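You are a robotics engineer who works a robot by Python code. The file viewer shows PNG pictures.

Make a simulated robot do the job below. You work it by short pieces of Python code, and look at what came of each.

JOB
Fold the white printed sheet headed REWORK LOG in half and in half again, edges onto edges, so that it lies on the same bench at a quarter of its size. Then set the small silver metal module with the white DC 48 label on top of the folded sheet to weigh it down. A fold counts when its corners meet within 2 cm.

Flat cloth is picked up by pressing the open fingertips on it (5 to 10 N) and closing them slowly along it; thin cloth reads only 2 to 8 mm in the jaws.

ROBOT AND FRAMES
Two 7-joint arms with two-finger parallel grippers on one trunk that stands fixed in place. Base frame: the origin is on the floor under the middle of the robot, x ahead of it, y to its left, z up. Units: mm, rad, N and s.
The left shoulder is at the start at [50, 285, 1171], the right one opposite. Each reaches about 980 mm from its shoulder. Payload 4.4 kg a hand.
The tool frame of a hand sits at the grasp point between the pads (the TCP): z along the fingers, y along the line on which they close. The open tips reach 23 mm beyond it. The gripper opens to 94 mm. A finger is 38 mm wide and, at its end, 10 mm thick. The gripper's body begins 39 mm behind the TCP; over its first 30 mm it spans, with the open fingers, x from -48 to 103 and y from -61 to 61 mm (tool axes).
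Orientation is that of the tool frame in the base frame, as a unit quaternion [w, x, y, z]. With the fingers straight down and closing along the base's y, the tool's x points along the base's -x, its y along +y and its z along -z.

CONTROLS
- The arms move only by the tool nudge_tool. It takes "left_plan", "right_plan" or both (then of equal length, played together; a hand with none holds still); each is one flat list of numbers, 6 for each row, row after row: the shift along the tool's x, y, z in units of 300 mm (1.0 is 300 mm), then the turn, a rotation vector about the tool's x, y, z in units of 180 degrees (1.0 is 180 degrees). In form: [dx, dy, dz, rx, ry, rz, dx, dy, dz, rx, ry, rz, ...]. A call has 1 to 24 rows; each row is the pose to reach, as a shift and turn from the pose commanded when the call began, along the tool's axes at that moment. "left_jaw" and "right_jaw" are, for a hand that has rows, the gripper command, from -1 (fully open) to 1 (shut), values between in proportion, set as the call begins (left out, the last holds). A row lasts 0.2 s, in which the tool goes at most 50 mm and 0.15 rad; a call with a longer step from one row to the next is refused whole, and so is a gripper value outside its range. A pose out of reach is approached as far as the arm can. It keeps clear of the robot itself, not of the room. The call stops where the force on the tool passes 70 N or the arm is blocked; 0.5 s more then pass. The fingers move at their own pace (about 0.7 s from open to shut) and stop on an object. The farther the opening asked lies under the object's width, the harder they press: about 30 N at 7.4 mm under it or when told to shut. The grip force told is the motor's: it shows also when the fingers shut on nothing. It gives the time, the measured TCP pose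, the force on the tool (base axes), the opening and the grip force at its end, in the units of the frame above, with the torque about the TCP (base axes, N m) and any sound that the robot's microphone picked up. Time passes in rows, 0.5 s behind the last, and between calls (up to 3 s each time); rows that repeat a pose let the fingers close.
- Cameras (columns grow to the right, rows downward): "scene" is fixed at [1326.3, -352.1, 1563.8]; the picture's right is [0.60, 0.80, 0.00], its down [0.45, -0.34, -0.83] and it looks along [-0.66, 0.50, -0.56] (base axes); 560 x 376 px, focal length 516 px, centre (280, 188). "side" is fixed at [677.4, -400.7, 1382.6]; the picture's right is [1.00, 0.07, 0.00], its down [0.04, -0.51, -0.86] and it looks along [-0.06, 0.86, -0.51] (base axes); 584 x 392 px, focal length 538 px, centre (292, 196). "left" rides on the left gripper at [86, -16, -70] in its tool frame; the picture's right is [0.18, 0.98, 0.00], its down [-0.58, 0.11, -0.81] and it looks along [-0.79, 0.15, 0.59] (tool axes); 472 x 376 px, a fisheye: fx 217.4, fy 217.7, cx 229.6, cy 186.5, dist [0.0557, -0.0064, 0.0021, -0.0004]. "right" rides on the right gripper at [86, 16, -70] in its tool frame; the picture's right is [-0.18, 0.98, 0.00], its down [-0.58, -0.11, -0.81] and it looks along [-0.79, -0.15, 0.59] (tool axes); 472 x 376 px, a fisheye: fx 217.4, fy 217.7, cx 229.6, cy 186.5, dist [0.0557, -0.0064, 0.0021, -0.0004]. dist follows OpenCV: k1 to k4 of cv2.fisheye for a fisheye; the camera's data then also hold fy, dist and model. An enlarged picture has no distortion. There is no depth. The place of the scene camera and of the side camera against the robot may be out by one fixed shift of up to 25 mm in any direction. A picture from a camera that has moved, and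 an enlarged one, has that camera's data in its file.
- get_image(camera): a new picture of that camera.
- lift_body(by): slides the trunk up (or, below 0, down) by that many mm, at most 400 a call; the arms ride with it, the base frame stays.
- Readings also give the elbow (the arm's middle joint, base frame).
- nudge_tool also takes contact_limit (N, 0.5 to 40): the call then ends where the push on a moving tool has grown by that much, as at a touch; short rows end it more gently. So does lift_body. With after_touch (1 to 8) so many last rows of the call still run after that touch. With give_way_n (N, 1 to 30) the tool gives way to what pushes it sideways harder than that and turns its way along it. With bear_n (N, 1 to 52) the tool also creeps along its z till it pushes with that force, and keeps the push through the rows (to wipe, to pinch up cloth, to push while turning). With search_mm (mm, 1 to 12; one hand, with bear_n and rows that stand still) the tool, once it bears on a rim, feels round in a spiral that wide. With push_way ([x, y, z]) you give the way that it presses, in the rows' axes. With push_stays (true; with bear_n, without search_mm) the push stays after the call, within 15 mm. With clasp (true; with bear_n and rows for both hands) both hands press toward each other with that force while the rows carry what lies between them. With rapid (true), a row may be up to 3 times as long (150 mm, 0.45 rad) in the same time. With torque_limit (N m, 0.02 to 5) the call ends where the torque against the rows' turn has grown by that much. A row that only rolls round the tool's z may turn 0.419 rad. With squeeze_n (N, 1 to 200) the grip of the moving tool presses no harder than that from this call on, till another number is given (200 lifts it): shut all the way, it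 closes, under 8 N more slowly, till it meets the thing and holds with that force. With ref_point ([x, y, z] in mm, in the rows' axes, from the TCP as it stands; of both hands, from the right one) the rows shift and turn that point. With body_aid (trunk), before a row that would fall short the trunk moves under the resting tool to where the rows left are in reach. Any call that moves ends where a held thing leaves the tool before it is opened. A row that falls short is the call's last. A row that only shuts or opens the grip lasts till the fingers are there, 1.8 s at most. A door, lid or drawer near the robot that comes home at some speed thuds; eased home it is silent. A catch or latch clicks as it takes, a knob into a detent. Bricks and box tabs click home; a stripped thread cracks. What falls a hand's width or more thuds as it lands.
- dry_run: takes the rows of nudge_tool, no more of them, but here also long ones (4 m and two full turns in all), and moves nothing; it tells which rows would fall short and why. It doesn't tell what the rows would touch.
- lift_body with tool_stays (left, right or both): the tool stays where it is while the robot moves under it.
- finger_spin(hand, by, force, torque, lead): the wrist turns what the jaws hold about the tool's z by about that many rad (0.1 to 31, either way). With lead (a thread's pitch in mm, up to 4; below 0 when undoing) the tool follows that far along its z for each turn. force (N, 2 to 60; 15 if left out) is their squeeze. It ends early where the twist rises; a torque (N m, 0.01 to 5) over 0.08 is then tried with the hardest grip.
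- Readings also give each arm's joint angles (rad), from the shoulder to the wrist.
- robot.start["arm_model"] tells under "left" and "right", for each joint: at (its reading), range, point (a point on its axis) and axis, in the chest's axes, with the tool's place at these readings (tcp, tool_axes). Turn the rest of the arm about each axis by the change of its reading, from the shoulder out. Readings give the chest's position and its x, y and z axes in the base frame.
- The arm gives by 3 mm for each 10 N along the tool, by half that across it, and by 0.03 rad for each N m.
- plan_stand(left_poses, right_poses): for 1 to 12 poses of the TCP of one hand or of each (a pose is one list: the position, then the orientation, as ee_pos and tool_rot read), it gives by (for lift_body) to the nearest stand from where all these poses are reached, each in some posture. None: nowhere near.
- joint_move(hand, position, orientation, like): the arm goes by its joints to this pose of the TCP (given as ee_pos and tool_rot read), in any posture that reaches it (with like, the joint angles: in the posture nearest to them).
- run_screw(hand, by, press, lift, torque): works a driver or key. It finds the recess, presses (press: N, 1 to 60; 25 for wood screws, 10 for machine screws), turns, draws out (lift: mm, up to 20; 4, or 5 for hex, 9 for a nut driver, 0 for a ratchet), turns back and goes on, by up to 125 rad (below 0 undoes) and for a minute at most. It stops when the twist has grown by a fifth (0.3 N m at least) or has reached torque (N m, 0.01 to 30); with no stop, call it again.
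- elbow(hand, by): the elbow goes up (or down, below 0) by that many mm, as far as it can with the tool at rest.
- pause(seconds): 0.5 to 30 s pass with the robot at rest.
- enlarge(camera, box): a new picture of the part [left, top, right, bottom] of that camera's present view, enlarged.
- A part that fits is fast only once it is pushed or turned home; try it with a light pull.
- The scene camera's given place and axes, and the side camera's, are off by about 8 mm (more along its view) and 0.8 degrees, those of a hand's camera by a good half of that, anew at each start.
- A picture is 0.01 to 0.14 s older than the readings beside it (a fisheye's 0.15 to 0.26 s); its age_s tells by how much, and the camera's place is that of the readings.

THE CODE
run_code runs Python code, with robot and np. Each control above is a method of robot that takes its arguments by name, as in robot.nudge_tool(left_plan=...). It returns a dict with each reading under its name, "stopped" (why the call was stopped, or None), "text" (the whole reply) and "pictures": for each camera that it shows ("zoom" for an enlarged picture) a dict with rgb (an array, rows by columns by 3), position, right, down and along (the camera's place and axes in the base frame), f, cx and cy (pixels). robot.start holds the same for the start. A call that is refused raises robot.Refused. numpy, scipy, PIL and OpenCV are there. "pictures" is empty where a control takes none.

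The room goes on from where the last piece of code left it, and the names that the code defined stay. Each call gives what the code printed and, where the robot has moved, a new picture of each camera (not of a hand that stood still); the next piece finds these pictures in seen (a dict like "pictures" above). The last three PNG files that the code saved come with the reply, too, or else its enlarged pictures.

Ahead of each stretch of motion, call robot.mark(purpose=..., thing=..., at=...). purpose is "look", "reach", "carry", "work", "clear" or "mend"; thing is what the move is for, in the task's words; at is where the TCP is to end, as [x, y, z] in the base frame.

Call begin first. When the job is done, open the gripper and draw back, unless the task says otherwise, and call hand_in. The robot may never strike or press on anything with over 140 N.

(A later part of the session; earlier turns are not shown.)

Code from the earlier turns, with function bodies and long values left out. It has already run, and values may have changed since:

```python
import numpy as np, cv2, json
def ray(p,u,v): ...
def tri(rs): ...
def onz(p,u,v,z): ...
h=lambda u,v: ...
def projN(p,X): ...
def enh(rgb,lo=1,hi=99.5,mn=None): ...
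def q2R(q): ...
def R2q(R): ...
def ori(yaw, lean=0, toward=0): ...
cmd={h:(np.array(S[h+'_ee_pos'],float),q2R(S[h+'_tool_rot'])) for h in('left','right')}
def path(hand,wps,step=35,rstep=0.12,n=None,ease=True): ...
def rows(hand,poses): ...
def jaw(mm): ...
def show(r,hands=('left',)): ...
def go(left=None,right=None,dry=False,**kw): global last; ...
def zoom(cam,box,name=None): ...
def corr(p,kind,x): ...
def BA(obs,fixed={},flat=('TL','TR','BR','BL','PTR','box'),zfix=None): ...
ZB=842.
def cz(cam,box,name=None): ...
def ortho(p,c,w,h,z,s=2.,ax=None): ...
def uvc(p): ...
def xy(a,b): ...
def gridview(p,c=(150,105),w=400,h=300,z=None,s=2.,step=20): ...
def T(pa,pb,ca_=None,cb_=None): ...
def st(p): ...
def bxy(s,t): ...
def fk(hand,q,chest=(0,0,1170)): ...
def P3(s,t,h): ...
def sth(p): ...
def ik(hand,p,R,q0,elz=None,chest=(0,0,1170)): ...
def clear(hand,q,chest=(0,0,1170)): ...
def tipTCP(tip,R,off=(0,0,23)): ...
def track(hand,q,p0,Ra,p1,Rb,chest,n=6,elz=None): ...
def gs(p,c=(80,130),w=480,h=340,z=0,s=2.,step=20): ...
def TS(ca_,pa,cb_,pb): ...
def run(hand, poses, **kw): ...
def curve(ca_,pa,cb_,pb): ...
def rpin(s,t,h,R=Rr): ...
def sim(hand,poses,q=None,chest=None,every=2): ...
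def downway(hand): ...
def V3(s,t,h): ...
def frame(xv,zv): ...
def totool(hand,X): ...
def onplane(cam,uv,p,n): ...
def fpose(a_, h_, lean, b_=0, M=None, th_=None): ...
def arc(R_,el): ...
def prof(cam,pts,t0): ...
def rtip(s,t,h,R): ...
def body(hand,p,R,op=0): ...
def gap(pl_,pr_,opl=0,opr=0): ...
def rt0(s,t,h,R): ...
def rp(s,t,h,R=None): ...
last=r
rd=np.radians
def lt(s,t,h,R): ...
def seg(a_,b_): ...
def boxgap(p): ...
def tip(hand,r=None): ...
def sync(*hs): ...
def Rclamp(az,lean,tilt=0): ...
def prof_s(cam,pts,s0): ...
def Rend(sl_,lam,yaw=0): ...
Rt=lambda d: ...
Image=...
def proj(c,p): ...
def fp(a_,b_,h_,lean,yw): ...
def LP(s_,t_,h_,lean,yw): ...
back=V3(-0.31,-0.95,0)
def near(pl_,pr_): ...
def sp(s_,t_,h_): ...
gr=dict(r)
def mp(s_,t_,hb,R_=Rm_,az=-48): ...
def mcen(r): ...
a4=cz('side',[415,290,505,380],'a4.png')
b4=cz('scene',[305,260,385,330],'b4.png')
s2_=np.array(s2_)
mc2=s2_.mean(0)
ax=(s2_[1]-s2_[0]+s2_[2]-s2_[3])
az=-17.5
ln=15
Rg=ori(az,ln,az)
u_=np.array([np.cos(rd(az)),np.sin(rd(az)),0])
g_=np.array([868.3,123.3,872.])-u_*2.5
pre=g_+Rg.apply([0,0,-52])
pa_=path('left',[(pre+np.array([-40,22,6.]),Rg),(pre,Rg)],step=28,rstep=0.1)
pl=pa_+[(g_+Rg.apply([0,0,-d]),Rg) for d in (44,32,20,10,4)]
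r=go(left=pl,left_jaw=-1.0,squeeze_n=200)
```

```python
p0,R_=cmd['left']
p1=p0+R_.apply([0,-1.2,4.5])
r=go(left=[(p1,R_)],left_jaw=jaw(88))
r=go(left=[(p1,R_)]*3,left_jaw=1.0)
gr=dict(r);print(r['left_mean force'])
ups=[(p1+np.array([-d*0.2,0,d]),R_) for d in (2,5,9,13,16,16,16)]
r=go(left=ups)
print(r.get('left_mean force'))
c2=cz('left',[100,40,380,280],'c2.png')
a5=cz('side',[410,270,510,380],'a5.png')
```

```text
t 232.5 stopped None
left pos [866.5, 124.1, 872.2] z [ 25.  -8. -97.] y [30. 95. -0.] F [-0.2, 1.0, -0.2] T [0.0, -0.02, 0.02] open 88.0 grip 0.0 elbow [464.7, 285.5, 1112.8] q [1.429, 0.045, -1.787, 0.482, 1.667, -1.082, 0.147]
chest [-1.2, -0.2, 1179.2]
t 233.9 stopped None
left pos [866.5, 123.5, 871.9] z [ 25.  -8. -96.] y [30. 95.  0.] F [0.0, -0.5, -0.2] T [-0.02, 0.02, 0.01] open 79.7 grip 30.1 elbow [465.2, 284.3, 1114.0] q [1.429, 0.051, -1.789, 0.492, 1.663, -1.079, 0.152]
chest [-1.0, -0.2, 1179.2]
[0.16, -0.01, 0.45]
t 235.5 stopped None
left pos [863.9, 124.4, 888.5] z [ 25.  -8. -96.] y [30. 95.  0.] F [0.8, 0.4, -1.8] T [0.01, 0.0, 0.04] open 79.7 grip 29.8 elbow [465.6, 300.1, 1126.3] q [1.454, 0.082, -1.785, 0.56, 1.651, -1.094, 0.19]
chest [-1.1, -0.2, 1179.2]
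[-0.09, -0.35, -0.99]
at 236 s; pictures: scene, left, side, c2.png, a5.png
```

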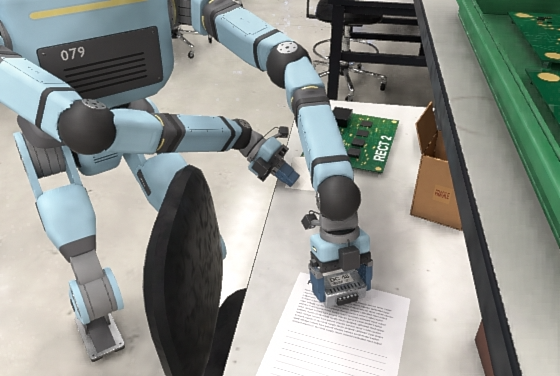

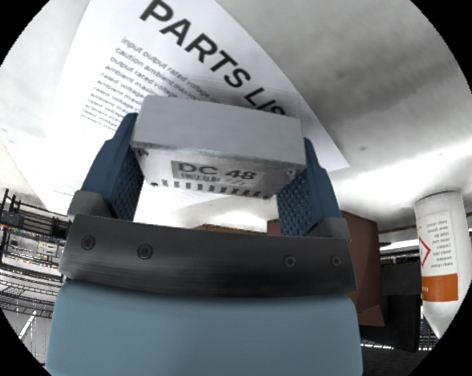

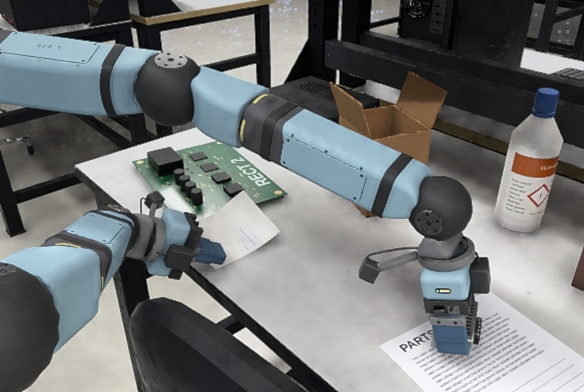

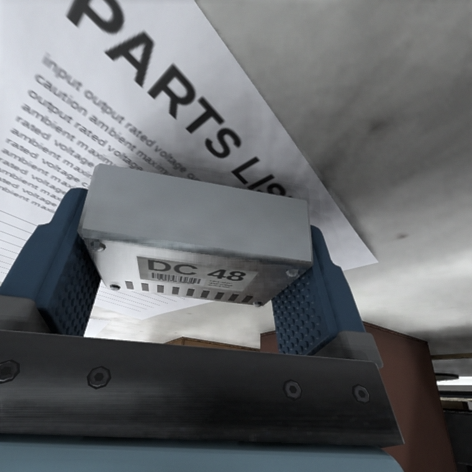

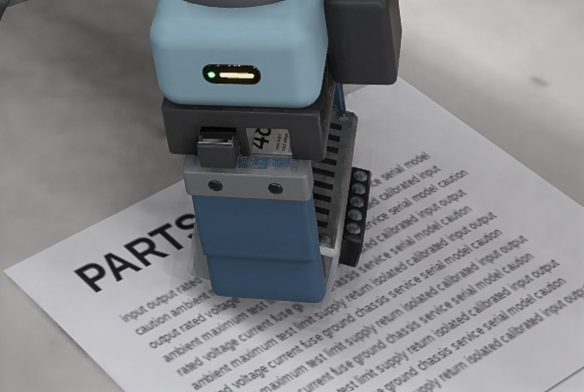

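```python
Rm_=ori(-48,15,-48)
def mp(s_,t_,hb,R_=Rm_,az=-48):
    c_=P3(s_,t_,hb+30.);return (c_-2*np.array([np.cos(rd(az)),np.sin(rd(az)),0]),R_)
def mcen(r):
    p=np.array(r['left_ee_pos']);z=q2R(r['left_tool_rot']).apply([0,0,1]);z[2]=0;z/=np.linalg.norm(z)
    return sth(p+2*z-np.array([0,0,30.]))
w=[mp(290,172,30,ori(-21,15,-21),-21),mp(170,145,36,ori(-34,15,-34),-34),mp(40,122,40)]
pa_=path('left',w,step=23,rstep=0.12)
keep=cmd['left'];cmd['left']=pa_[-1]
pb_=path('left',[mp(-25,118,31),mp(-55,117,20),mp(-68,117,14)],step=15,ease=False)
cmd['left']=keep
pl=pa_[:-1]+pb_
prr=(np.array(last['right_ee_pos']),q2R(last['right_tool_rot']))
print(len(pl),[gap(a,prr,80,0) for a in pl][-10:],gap(mp(-79,115,0),prr,90,0))
robot.mark(purpose='carry',thing='silver DC 48 module onto the folded sheet',at=[float(x) for x in mp(-79,115,0)[0]])
r=go(left=pl)
print(mcen(r),tip('right'),r['right_force'])
a2=cz('side',[165,170,305,280],'a2.png')
b2=cz('scene',[275,135,365,200],'b2.png')
c2=cz('left',[60,0,400,260],'c2.png')
d2=cz('right',[60,0,340,230])
```

```text
22 [60, 51, 37, 32, 26, 21, 17, 16, 14, 12] 17
t 240.3 stopped None
left pos [536.1, 367.3, 885.1] z [ 17. -20. -97.] y [74. 67. -0.] F [0.2, -0.1, 0.8] T [0.01, 0.0, 0.02] open 79.7 grip 30.3 elbow [237.0, 661.7, 1174.7] q [1.559, 1.152, -1.92, 1.946, 1.44, -0.977, -0.023]
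chest [-1.0, -0.1, 1183.4]
[-68.1 116.8  13.1] [-26.   48.1   8.4] [1.3, -0.5, 20.8]
at 240 s; pictures: scene, left, side, a2.png, b2.png, c2.png
```

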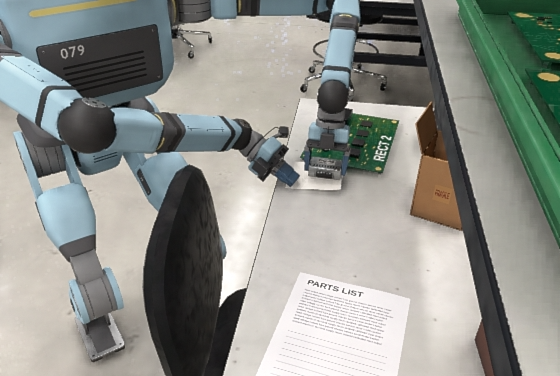

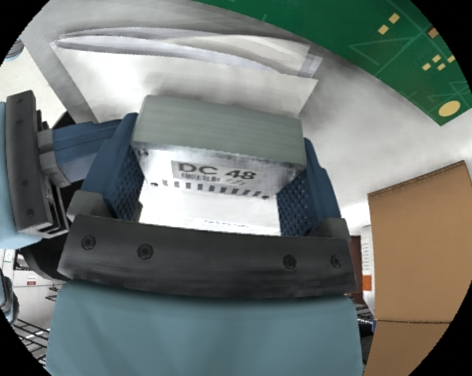

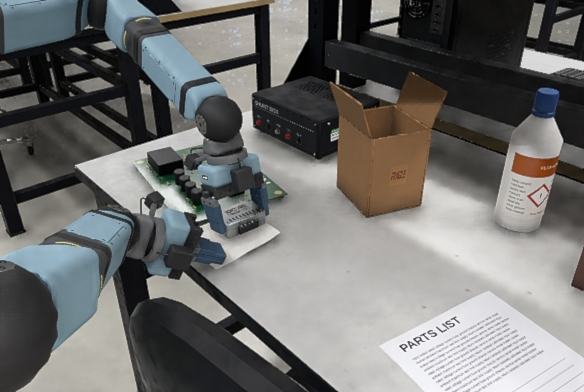

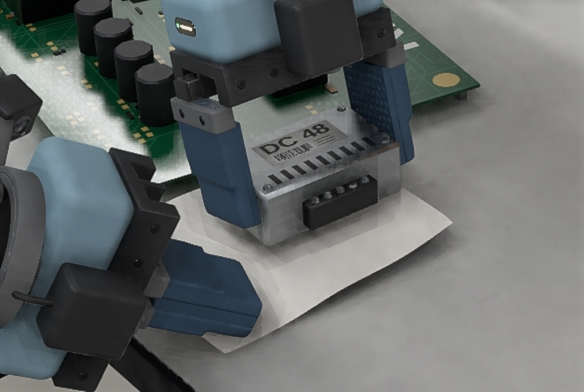

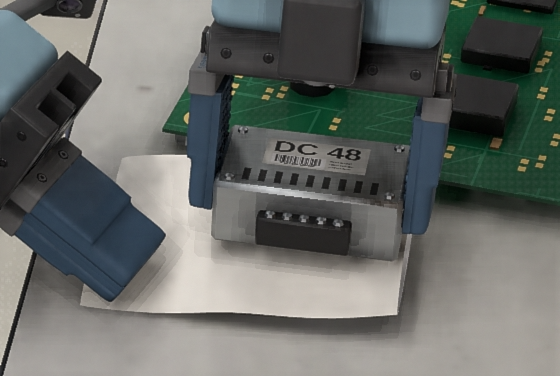

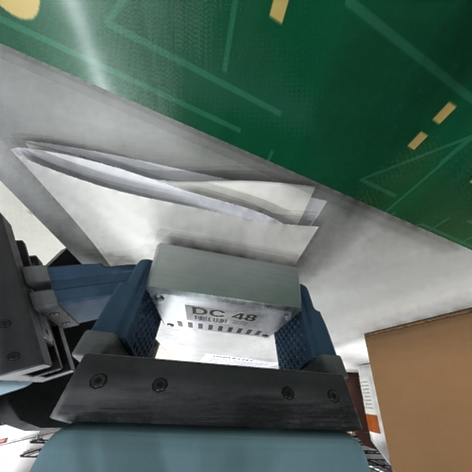

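```python
r=robot.pause(seconds=1.0);last=r
print(r['left_mean force'],r['left_torque'])
c3=cz('left',[250,20,350,120],'c3.png')
c4=cz('left',[40,0,200,130],'c4.png')
d3=cz('right',[60,0,330,200],'d3.png')
```

```text
[0.33, -0.23, 0.28] [0.01, 0.03, -0.01]
at 241 s; pictures: scene, side, c3.png, c4.png, d3.png
```

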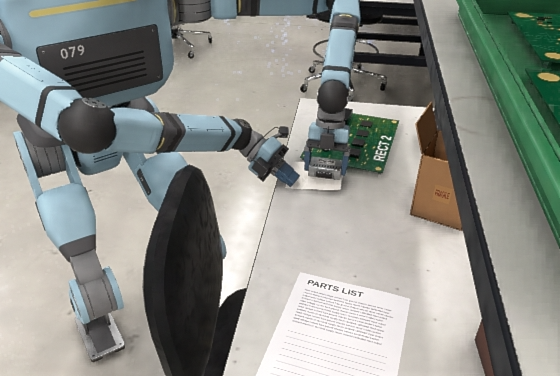

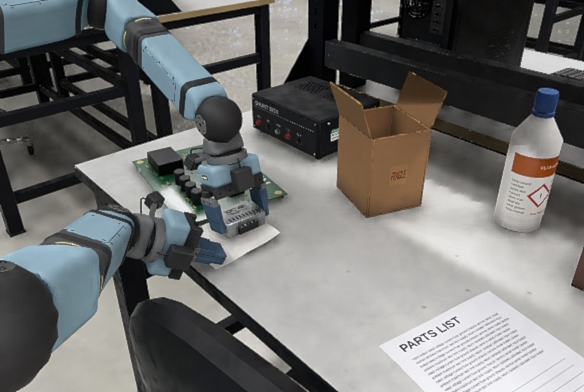

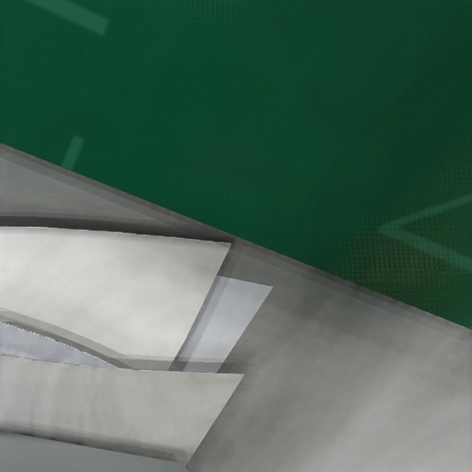

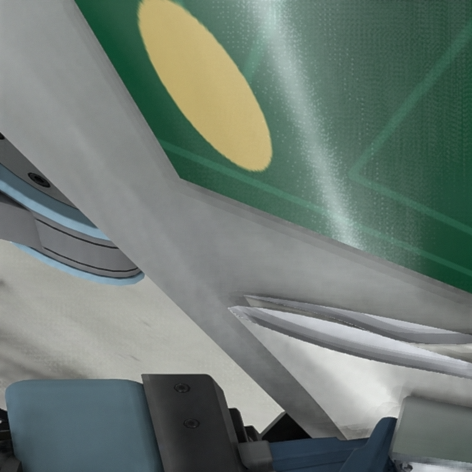

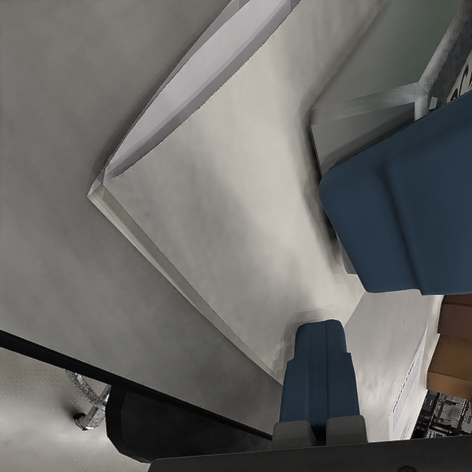

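```python
print('A',sth(onz(c3,273,286,ZB+0.5)),[sth(onz(c3,231,243,ZB+h_)) for h_ in (4,8,12)],[sth(onz(c3,244,373,ZB+h_)) for h_ in (10,14,18)])
pl=path('left',[mp(-78,117,8),mp(-82,117,4)],n=3)
pl+=[mp(-82,117,h_) for h_ in (2,0,-2,-4,-6)]
r=go(left=pl,contact_limit=10)
print(mcen(r),r['right_force'])
c3=cz('left',[40,0,360,200],'c3.png')
a2=cz('side',[185,180,295,275],'a2.png')
b2=cz('scene',[275,135,365,200],'b2.png')
```

```text
A [-111.5  159.     0.5] [array([-118.3,  148.8,    4. ]), array([-120.8,  147. ,    8. ]), array([-123.3,  145.2,   12. ])] [array([-105.1,  157.3,   10. ]), array([-108.5,  154.9,   14. ]), array([-111.9,  152.6,   18. ])]
t 243.4 stopped stopped in row 7 (left hand): the force on the tool changed by as much as was asked; the commanded pose now lies on the row's line, as far along as the tool got
left pos [526.7, 378.8, 875.0] z [ 18. -21. -96.] y [75. 67. -0.] F [1.6, -0.1, 4.1] T [-0.14, -0.01, -0.06] open 79.7 grip 29.6 elbow [223.7, 668.6, 1169.3] q [1.532, 1.185, -1.922, 1.957, 1.426, -0.948, -0.047]
chest [-1.1, -0.4, 1183.3]
[-82.9 118.3   3. ] [1.4, 0.4, 20.1]
at 243 s; pictures: scene, left, side, c3.png, a2.png, b2.png
```

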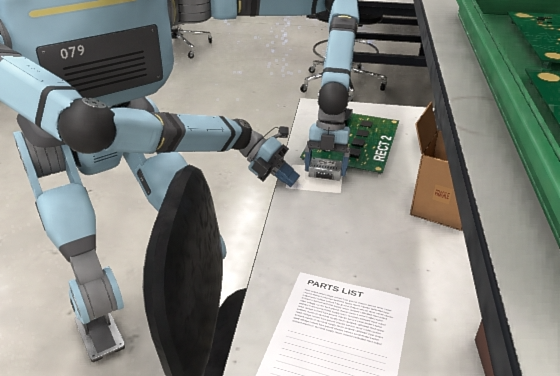

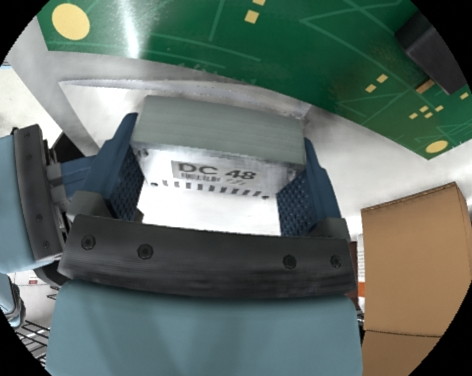

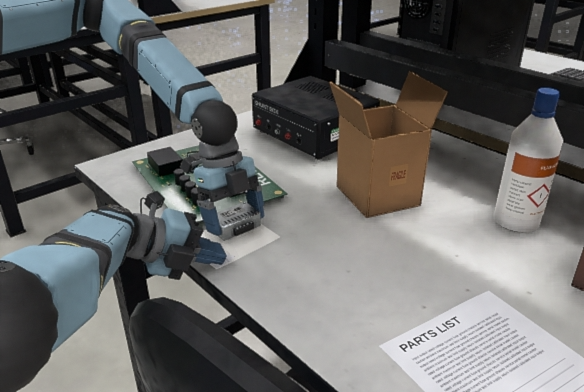

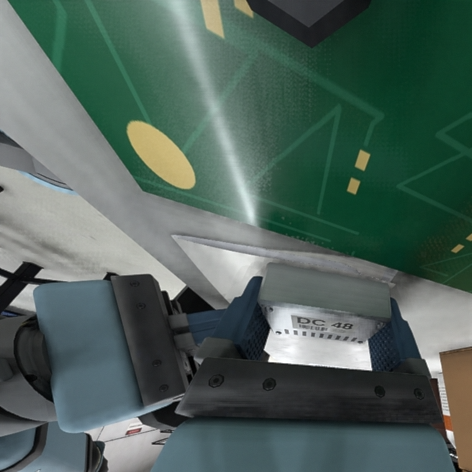

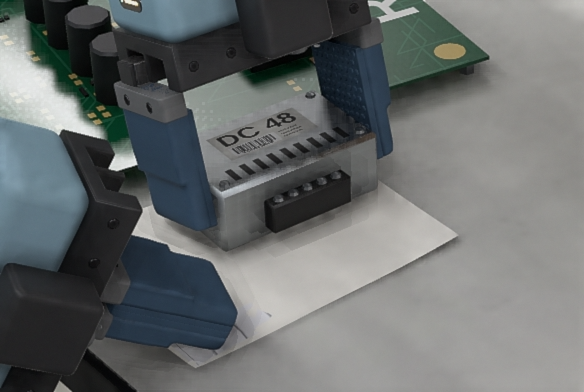

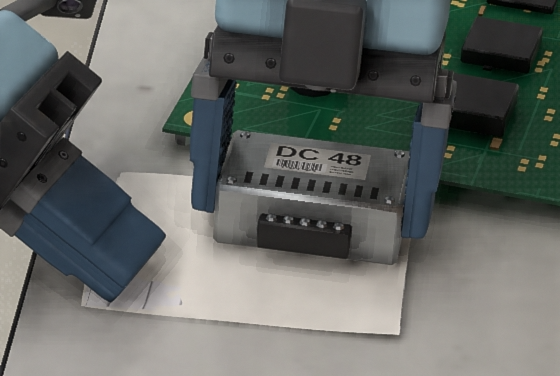

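```python
c3=cz('left',[265,75,335,145],'c3.png')
c4=cz('left',[45,55,135,135],'c4.png')
d3=cz('right',[60,0,330,200],'d3.png')
```

```text
at 243 s; pictures: c3.png, c4.png, d3.png
```

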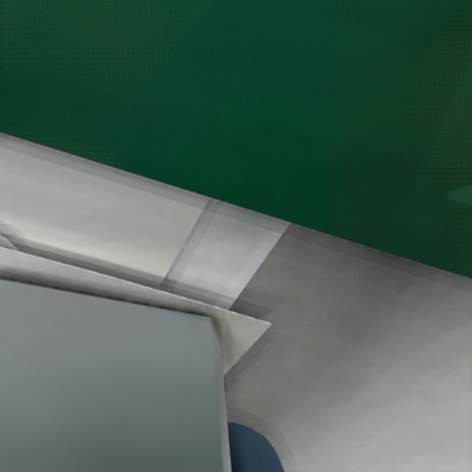

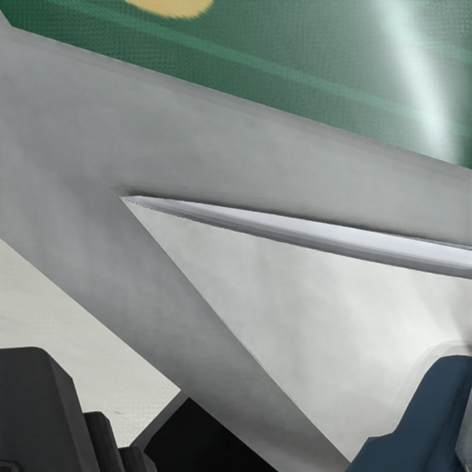

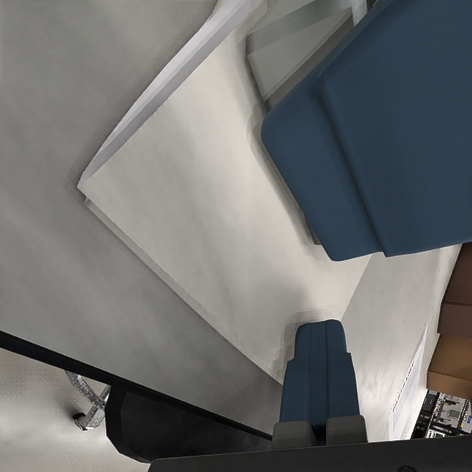

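```python
print('D',sth(onz(c3,271,323,ZB+4)),'A edge',sth(onz(c3,290,222,ZB+0.5)),'B edge',sth(onz(c3,210,200,ZB+2)))
sync('left')
p0,R_=cmd['left']
robot.mark(purpose='clear',thing='let go of the silver DC 48 module',at=[float(x) for x in p0+R_.apply([0,0,-70])])
r=go(left=[(p0+np.array([0,0,2.]),R_)]*3,left_jaw=jaw(89))
c3=cz('left',[40,30,360,250],'c3.png')
a2=cz('side',[185,180,295,275],'a2.png')
b2=cz('scene',[275,135,365,200],'b2.png')
```

```text
D [-106.2  159.3    4. ] A edge [-114.3  157.     0.5] B edge [-116.7  148.9    2. ]
t 244.0 stopped None
left pos [527.0, 377.8, 874.5] z [ 17. -20. -96.] y [75. 67. -0.] F [-0.5, 0.2, 0.1] T [-0.02, -0.03, -0.03] open 88.4 grip 0.1 elbow [223.5, 667.3, 1171.9] q [1.534, 1.182, -1.922, 1.953, 1.429, -0.956, -0.047]
chest [-0.9, -0.3, 1183.3]
at 244 s; pictures: scene, left, side, c3.png, a2.png, b2.png
```

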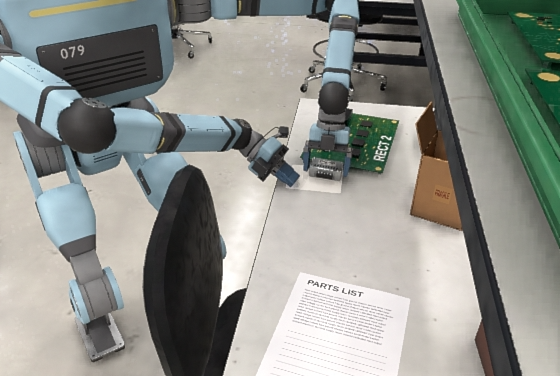

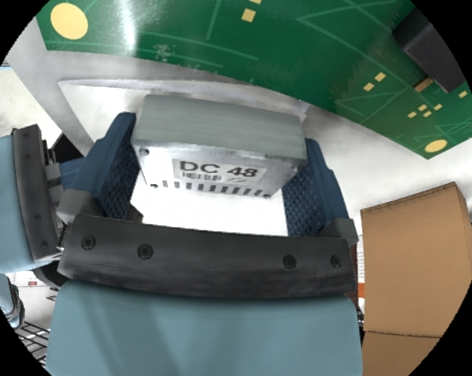

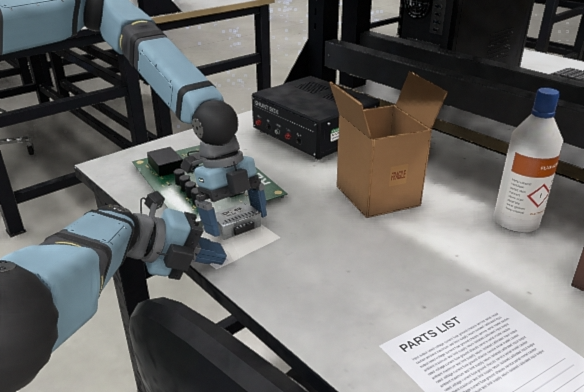

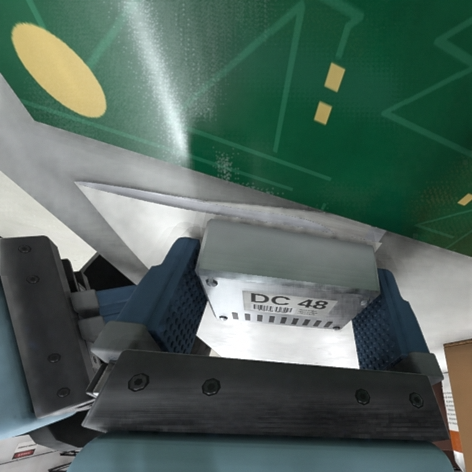

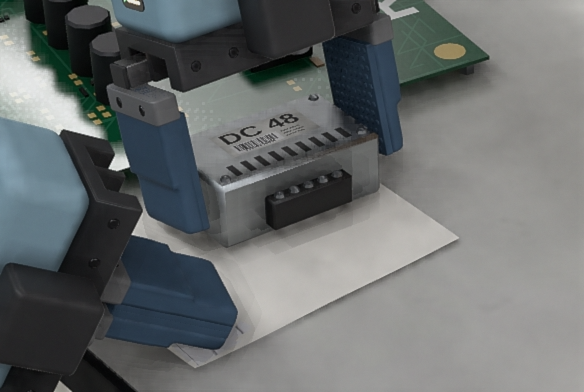

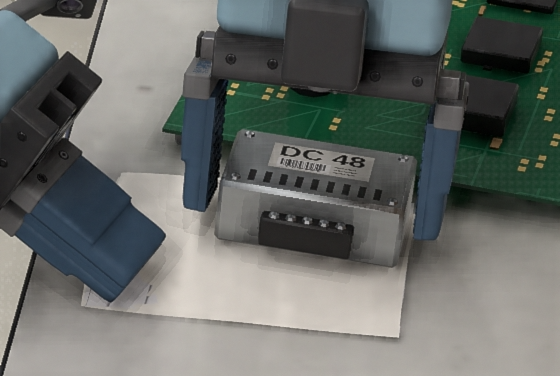

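```python
p0,R_=cmd['left']
pll=path('left',[(p0+np.array([0,0,30.])+R_.apply([0,0,-8]),R_),(p0+np.array([0,0,60.])+R_.apply([0,0,-70]),R_)],n=10)
sync('right')
pr,Rr=cmd['right']
plr=path('right',[(pr+np.array([0,0,20.]),Rr),(pr+np.array([0,0,50.])+back*25,Rr),(pr+np.array([0,0,115.])+back*90,Rr)],n=10)
print([gap(a,b,94,0) for a,b in zip(pll,plr)])
sim('right',plr,every=3)
go(left=pll,right=plr,dry=True)
robot.mark(purpose='clear',thing='hands away from the module and the folded sheet',at=[float(x) for x in pll[-1][0]])
r=go(left=pll,right=plr,left_jaw=-1.0)
a2=cz('side',[185,180,295,275],'a2.png')
b2=cz('scene',[275,135,365,200],'b2.png')
c2=cz('left',[110,0,330,170],'c2.png')
```

```text
[22, 22, 23, 29, 38, 48, 59, 70, 81, 87]
0 0.0 [1.4, -0.29, -2.01, 1.45, -2.86, 1.17, 0.27] [ 227. -316.  266.] [99, 22, 66, 197]
3 0.0 [1.46, -0.26, -1.96, 1.58, -2.81, 1.25, 0.26] [ 241. -319.  291.] [115, 49, 79, 203]
6 0.0 [1.51, -0.23, -1.91, 1.71, -2.78, 1.35, 0.26] [ 251. -323.  312.] [130, 80, 88, 210]
9 0.0 [1.55, -0.22, -1.87, 1.82, -2.74, 1.43, 0.27] [ 257. -325.  327.] [141, 105, 94, 222]
every row is in reach
t 247.2 stopped None
left pos [513.9, 388.9, 1002.7] z [ 17. -20. -96.] y [75. 67. -0.] F [-0.3, 0.7, 0.4] T [-0.05, -0.03, 0.01] open 93.6 grip 0.1 elbow [187.0, 684.8, 1198.2] q [1.665, 1.286, -1.761, 2.053, 1.576, -1.206, -0.082]
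right pos [423.2, 240.7, 970.8] z [ 77.  39. -51.] y [45. 23. 86.] F [-1.1, 0.4, 0.0] T [-0.02, 0.01, -0.02] open 0.0 grip 0.0 elbow [455.2, -176.0, 1167.7] q [1.531, -0.225, -1.885, 1.794, -2.737, 1.426, 0.253]
chest [-0.5, 0.6, 1190.1]
at 247 s; pictures: scene, right, left, side, a2.png, b2.png, c2.png
```

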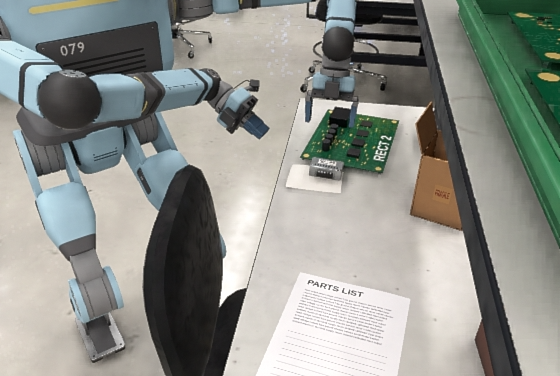

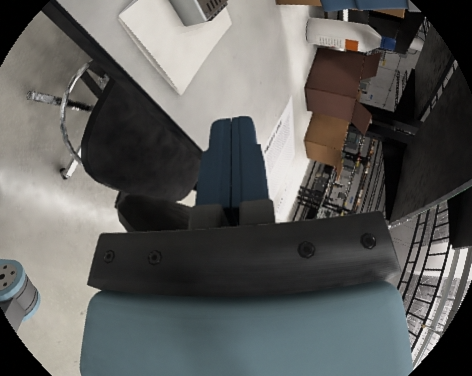

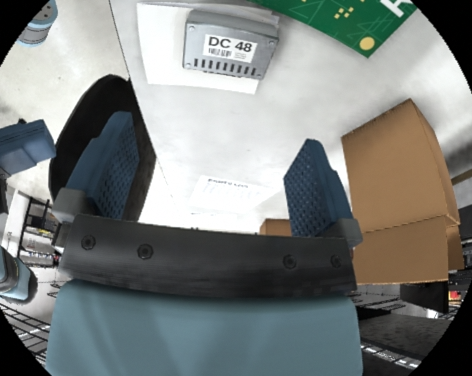

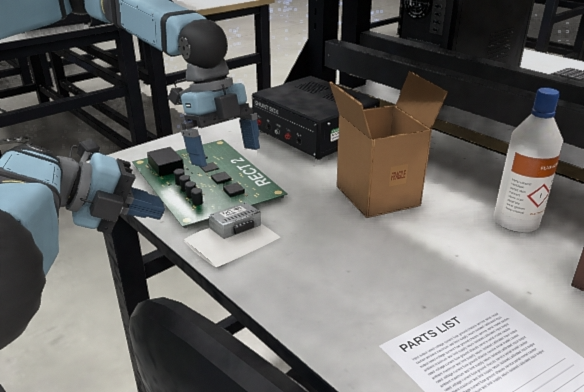

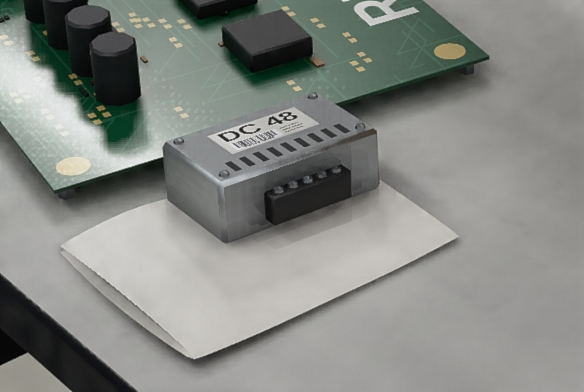

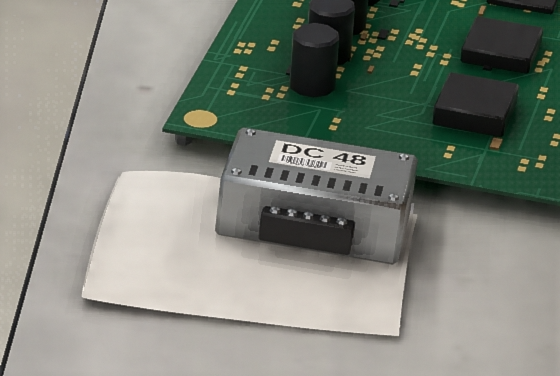

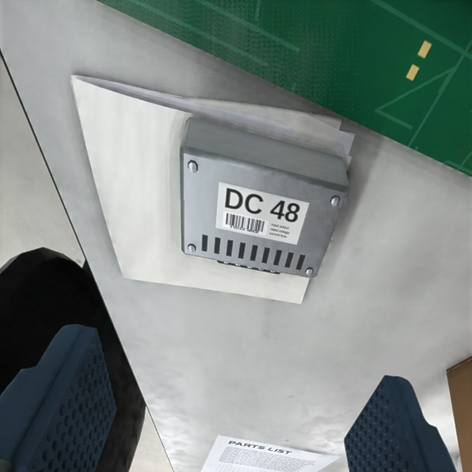

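```python
r=robot.pause(seconds=4.0);last=r
c3=cz('left',[225,0,305,70],'c3.png')
d3=cz('right',[105,0,245,110],'d3.png')
a3=cz('side',[178,195,288,272],'a3.png')
b3=cz('scene',[280,148,352,200])
```

```text
at 251 s; pictures: scene, side, c3.png, d3.png, a3.png
```

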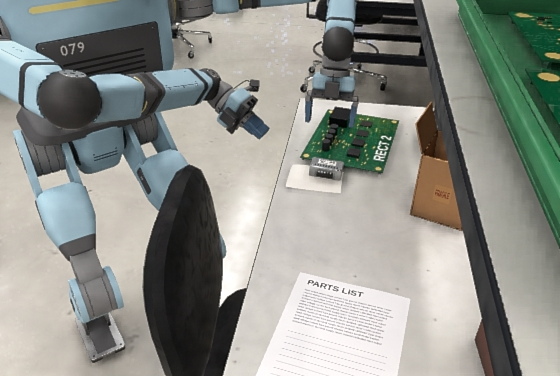

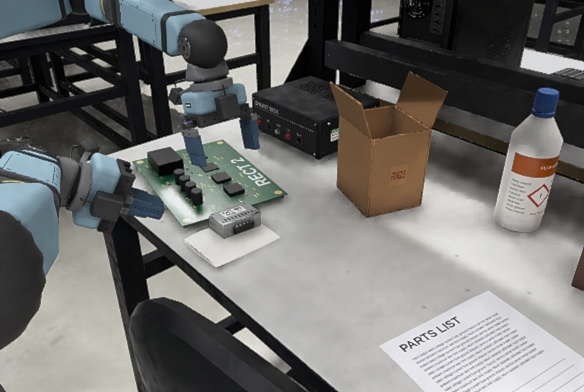

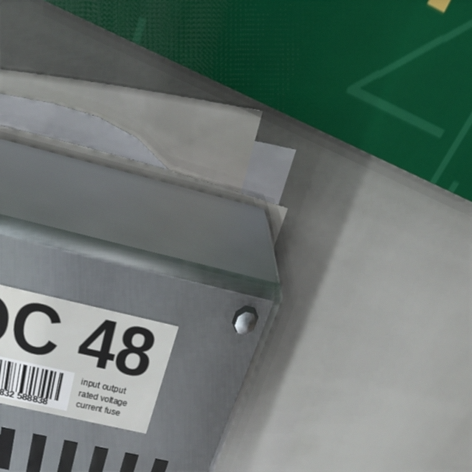

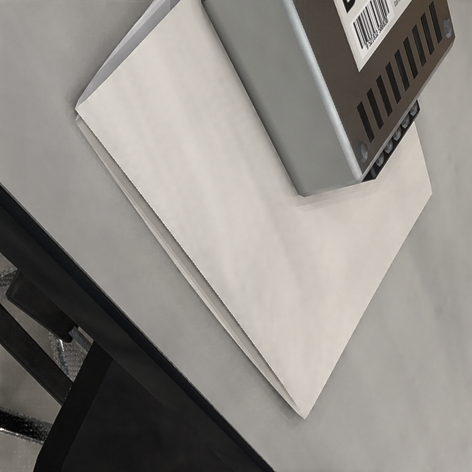

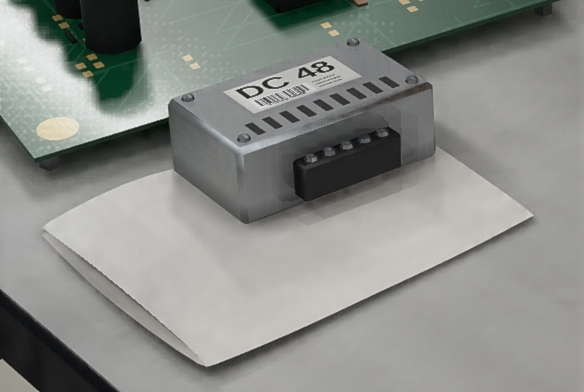

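```python
A_=sth(onz(c3,295,149,ZB+0.5));B_=sth(onz(c3,262,110,ZB+2));D_=sth(onz(c3,287,207,ZB+3));print(A_,B_,D_)
print([np.linalg.norm(x-y).round(1) for x,y in[(A_,B_),(A_,D_),(B_,D_)]])
print('spine ends',TS(a3,(42,228),d3,(75,109)),TS(a3,(43,235),d3,(76,120)))
c4=cz('left',[125,0,295,60],'c4.png')
c5=cz('left',[195,0,285,50],'c5.png')
print('C edge',[sth(onz(c3,*p,ZB+3)) for p in [(0,80),(60,93),(110,118),(150,148),(170,168)]])
im=gs(c3,c=(-108,140),w=60,h=70,z=2,s=10,step=5);im.save('g.png')
```

```text
[-113.6  158.3    0.5] [-118.7  149.9    2. ] [-105.8  159.8    3. ]
[np.float64(9.9), np.float64(8.3), np.float64(16.2)]
spine ends (array([-118.9,   28.5,   -1.1]), 0.9) (array([-117.3,   27.8,   -2.8]), 0.9)
C edge [array([-115.9,  102.2,    3. ]), array([-115.8,  113.1,    3. ]), array([-113.8,  122.7,    3. ]), array([-110.6,  131. ,    3. ]), array([-108.2,  135.5,    3. ])]
at 251 s; pictures: c4.png, c5.png, g.png
```

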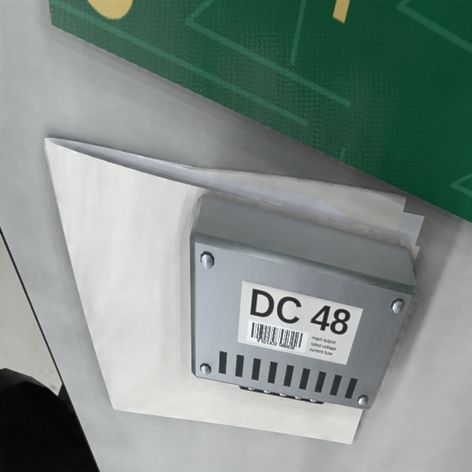

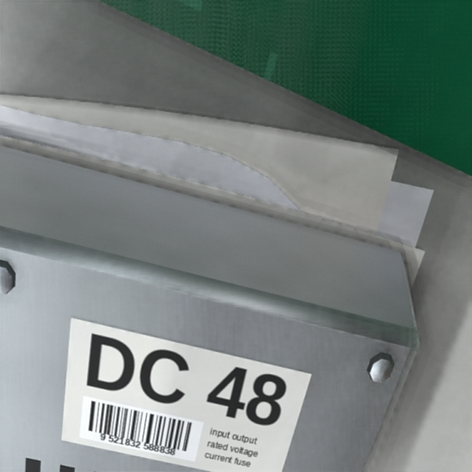

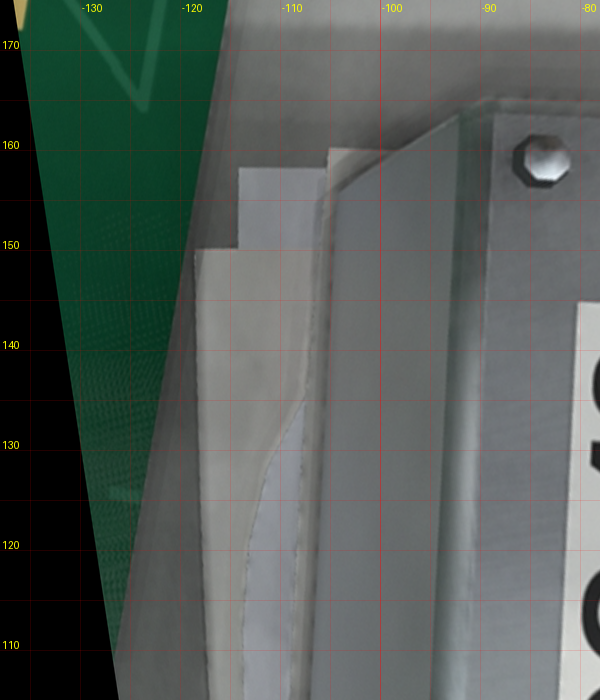

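```python
acc=[]
for i in range(6):
    z=cz('left',[205,0,283,62]);acc.append(z['rgb'].astype(float))
c6=z;im=np.mean(acc,0)
g=gs(dict(c6,rgb=im.astype(np.uint8)),c=(-110,130),w=36,h=76,z=2,s=12,step=200)
def enhc(a,lo,hi): return np.clip((np.array(a,float)-lo)/(hi-lo)*255,0,255).astype(np.uint8)
print(im.shape,np.percentile(im[100:260,50:420],[1,50,99]))
Image.fromarray(enhc(im[80:300,0:472],95,175)).resize((1416,660),Image.BICUBIC).save('e1.png')
b3=cz('scene',[325,160,355,198],'b3.png')
d4=cz('right',[115,0,185,40],'d4.png')
```

```text
(472, 472, 3) [ 77.7 122.2 167.3]
at 251 s; pictures: e1.png, b3.png, d4.png
```

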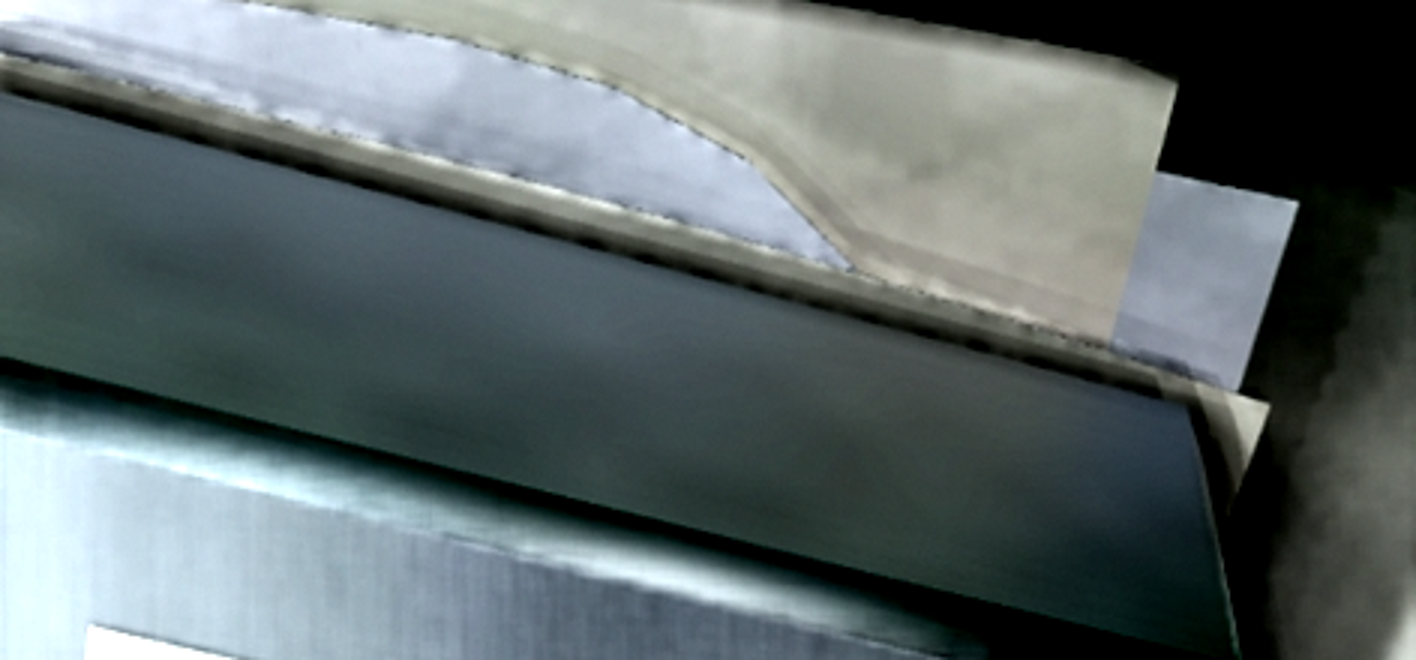

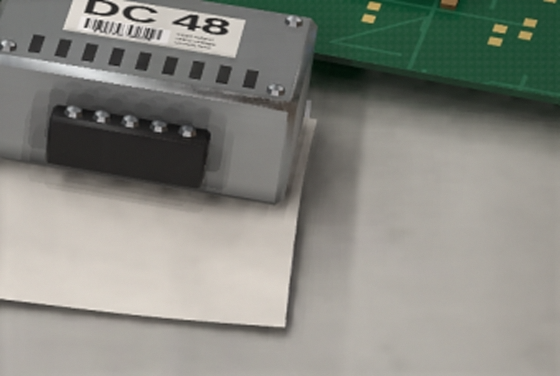

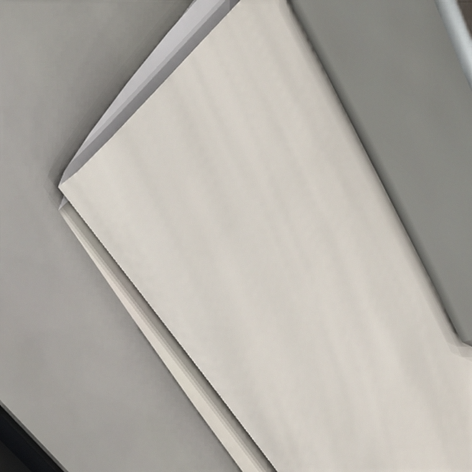

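```python
P_=np.array([sth(onz(c6,x/3,y/3+80,ZB+3)) for x,y in [(250,0),(450,35),(610,85),(750,160),(850,270)]])
d=np.diff(P_,axis=0);print(P_.round(1),np.linalg.norm(d,axis=1).round(1),np.degrees(np.arctan2(d[:,0],d[:,1])).round())
s3=[]
a4=cz('side',[200,198,270,245],'a4.png');b4=cz('scene',[300,150,352,185],'b4.png')
```

```text
[[-114.1  101.2    3. ]
 [-114.4  111.7    3. ]
 [-113.6  120.4    3. ]
 [-111.7  128.4    3. ]
 [-107.9  134.9    3. ]] [10.5  8.7  8.2  7.6] [-1.  5. 13. 30.]
at 251 s; pictures: a4.png, b4.png
```

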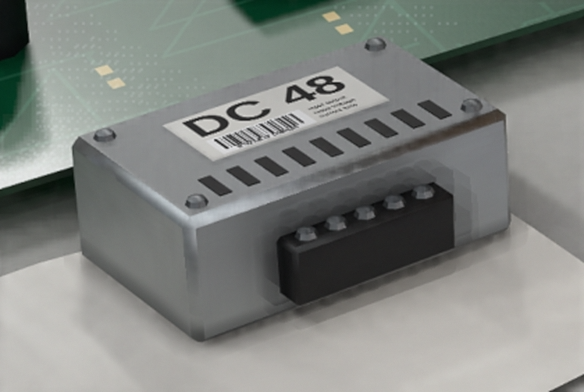

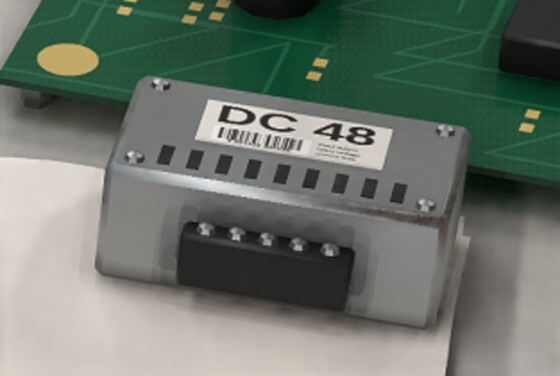

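```python
s3=np.array([tri([ray(a4,*pa),ray(b4,*pb)])[0] for pa,pb in [((196,201),(134,158)),((105,134),(160,85)),((374,45),(444,131)),((471,105),(425,205))]])
print(np.array([sth(x) for x in s3]));mc3=s3.mean(0);ax=s3[2]-s3[1]+s3[3]-s3[0];print(sth(mc3),np.degrees(np.arctan2(ax[1],ax[0]))-90)
print(mcen(last), cmd['left'][0]-np.array(last['left_ee_pos']),cmd['right'][0]-np.array(last['right_ee_pos']))
print(sth(onz(a3,205,366,ZB+1)),sth(onz(a3,533,215,ZB+1)))
```

```text
[[ -71.    82.4   35. ]
 [-108.6   84.8   32.4]
 [-103.8  152.4   29.5]
 [ -65.5  150.    32.8]]
[-87.2 117.4  32.4] -49.413718362346366
[-99.2 116.5 130.5] [0.4 4.2 1.9] [-2.2 -3.2  6. ]
[-14.6  25.2   1. ] [ -9.3 158.    1. ]
at 251 s; pictures: none, as the robot has not moved
```

```python
sync('left','right')
Rm2=ori(-49.4,15,-49.4)
gp=mp(-86,117.6,1.5,Rm2,-49.4)
pl=path('left',[(gp[0]+Rm2.apply([0,0,-45]),Rm2)],step=28)+[(gp[0]+Rm2.apply([0,0,-d]),Rm2) for d in (34,22,12,4,0)]
robot.mark(purpose='mend',thing='lift the DC 48 module to check a tucked corner of the sheet',at=[float(x) for x in gp[0]])
r=go(left=pl)
print(mcen(r),np.array(r['left_ee_pos'])-gp[0])
c2=cz('left',[100,40,380,280],'c2.png')
b2=cz('scene',[275,135,365,200],'b2.png')
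```

```text
t 253.5 stopped None
left pos [523.9, 383.8, 874.1] z [ 17. -19. -97.] y [76. 65.  0.] F [-0.7, -0.1, -0.8] T [0.0, 0.01, 0.01] open 93.6 grip 0.1 elbow [220.1, 668.1, 1168.1] q [1.471, 1.199, -1.864, 1.955, 1.405, -0.969, -0.073]
chest [0.7, -0.2, 1190.2]
[-88.4 119.8   2.1] [-0.1  3.3  0.6]
at 254 s; pictures: scene, left, side, c2.png, b2.png
```

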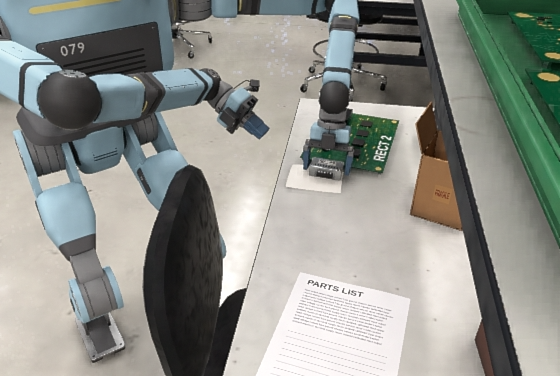

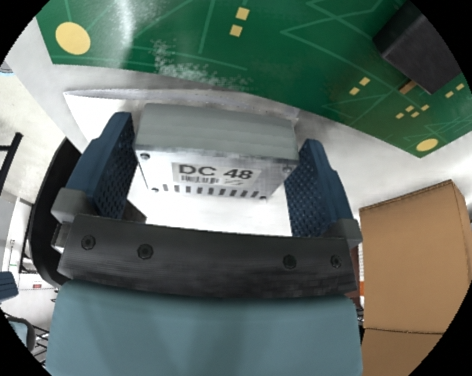

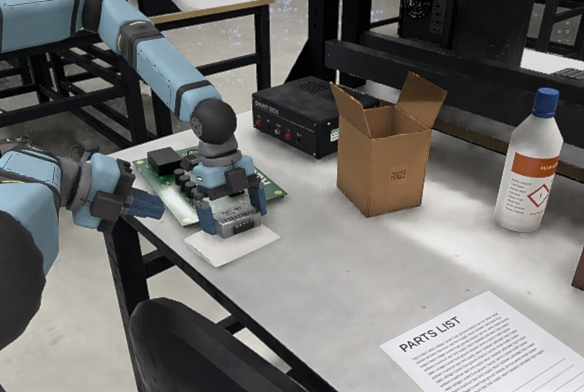

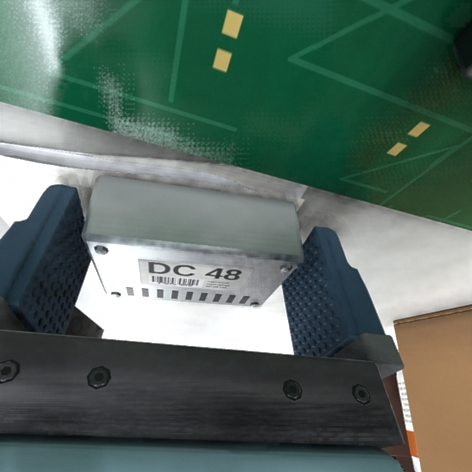

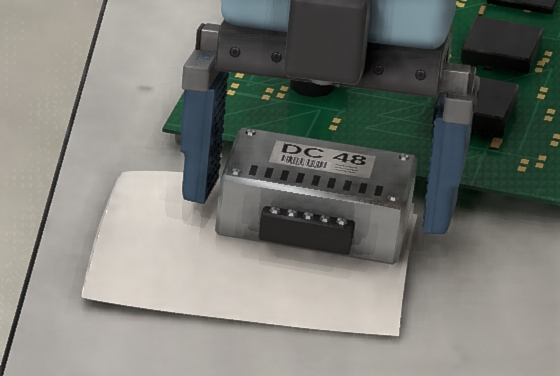

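```python
p0,R_=cmd['left']
p1=p0+np.array([0,-2.8,-0.5])
r=go(left=[(p1,R_)],left_jaw=jaw(88))
r=go(left=[(p1,R_)]*3,left_jaw=1.0)
gr=dict(r)
ups=[(p1+np.array([0,0,d])+V3(1,0,0)*d*0.12,R_) for d in (2,6,12,20,30,42,54,66,76,82)]
r=go(left=ups)
print(mcen(r))
c2=cz('left',[100,0,360,200],'c2.png')
b2=cz('scene',[275,125,365,200],'b2.png')
a2=cz('side',[175,170,295,275],'a2.png')
```

```text
t 254.3 stopped None
left pos [523.6, 379.7, 874.0] z [ 17. -19. -97.] y [76. 65.  0.] F [0.1, -0.6, -0.5] T [0.03, 0.0, 0.01] open 87.7 grip 0.0 elbow [217.5, 668.2, 1166.9] q [1.471, 1.192, -1.862, 1.957, 1.4, -0.97, -0.063]
chest [0.6, -0.2, 1190.2]
t 255.5 stopped None
left pos [523.6, 379.8, 874.0] z [ 17. -19. -97.] y [76. 65.  0.] F [0.2, -0.7, -0.1] T [0.02, -0.01, -0.02] open 79.8 grip 29.9 elbow [217.5, 668.2, 1166.9] q [1.471, 1.192, -1.862, 1.957, 1.4, -0.97, -0.063]
chest [0.6, -0.2, 1190.2]
t 258.0 stopped None
left pos [531.1, 374.4, 955.8] z [ 17. -20. -97.] y [76. 65. -0.] F [-0.4, -0.1, -0.9] T [0.02, 0.06, 0.0] open 79.8 grip 29.9 elbow [216.7, 670.3, 1187.5] q [1.578, 1.211, -1.785, 1.998, 1.503, -1.119, -0.07]
chest [-0.3, -0.3, 1192.0]
[-76.7 118.3  83.8]
at 258 s; pictures: scene, left, side, c2.png, b2.png, a2.png
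```

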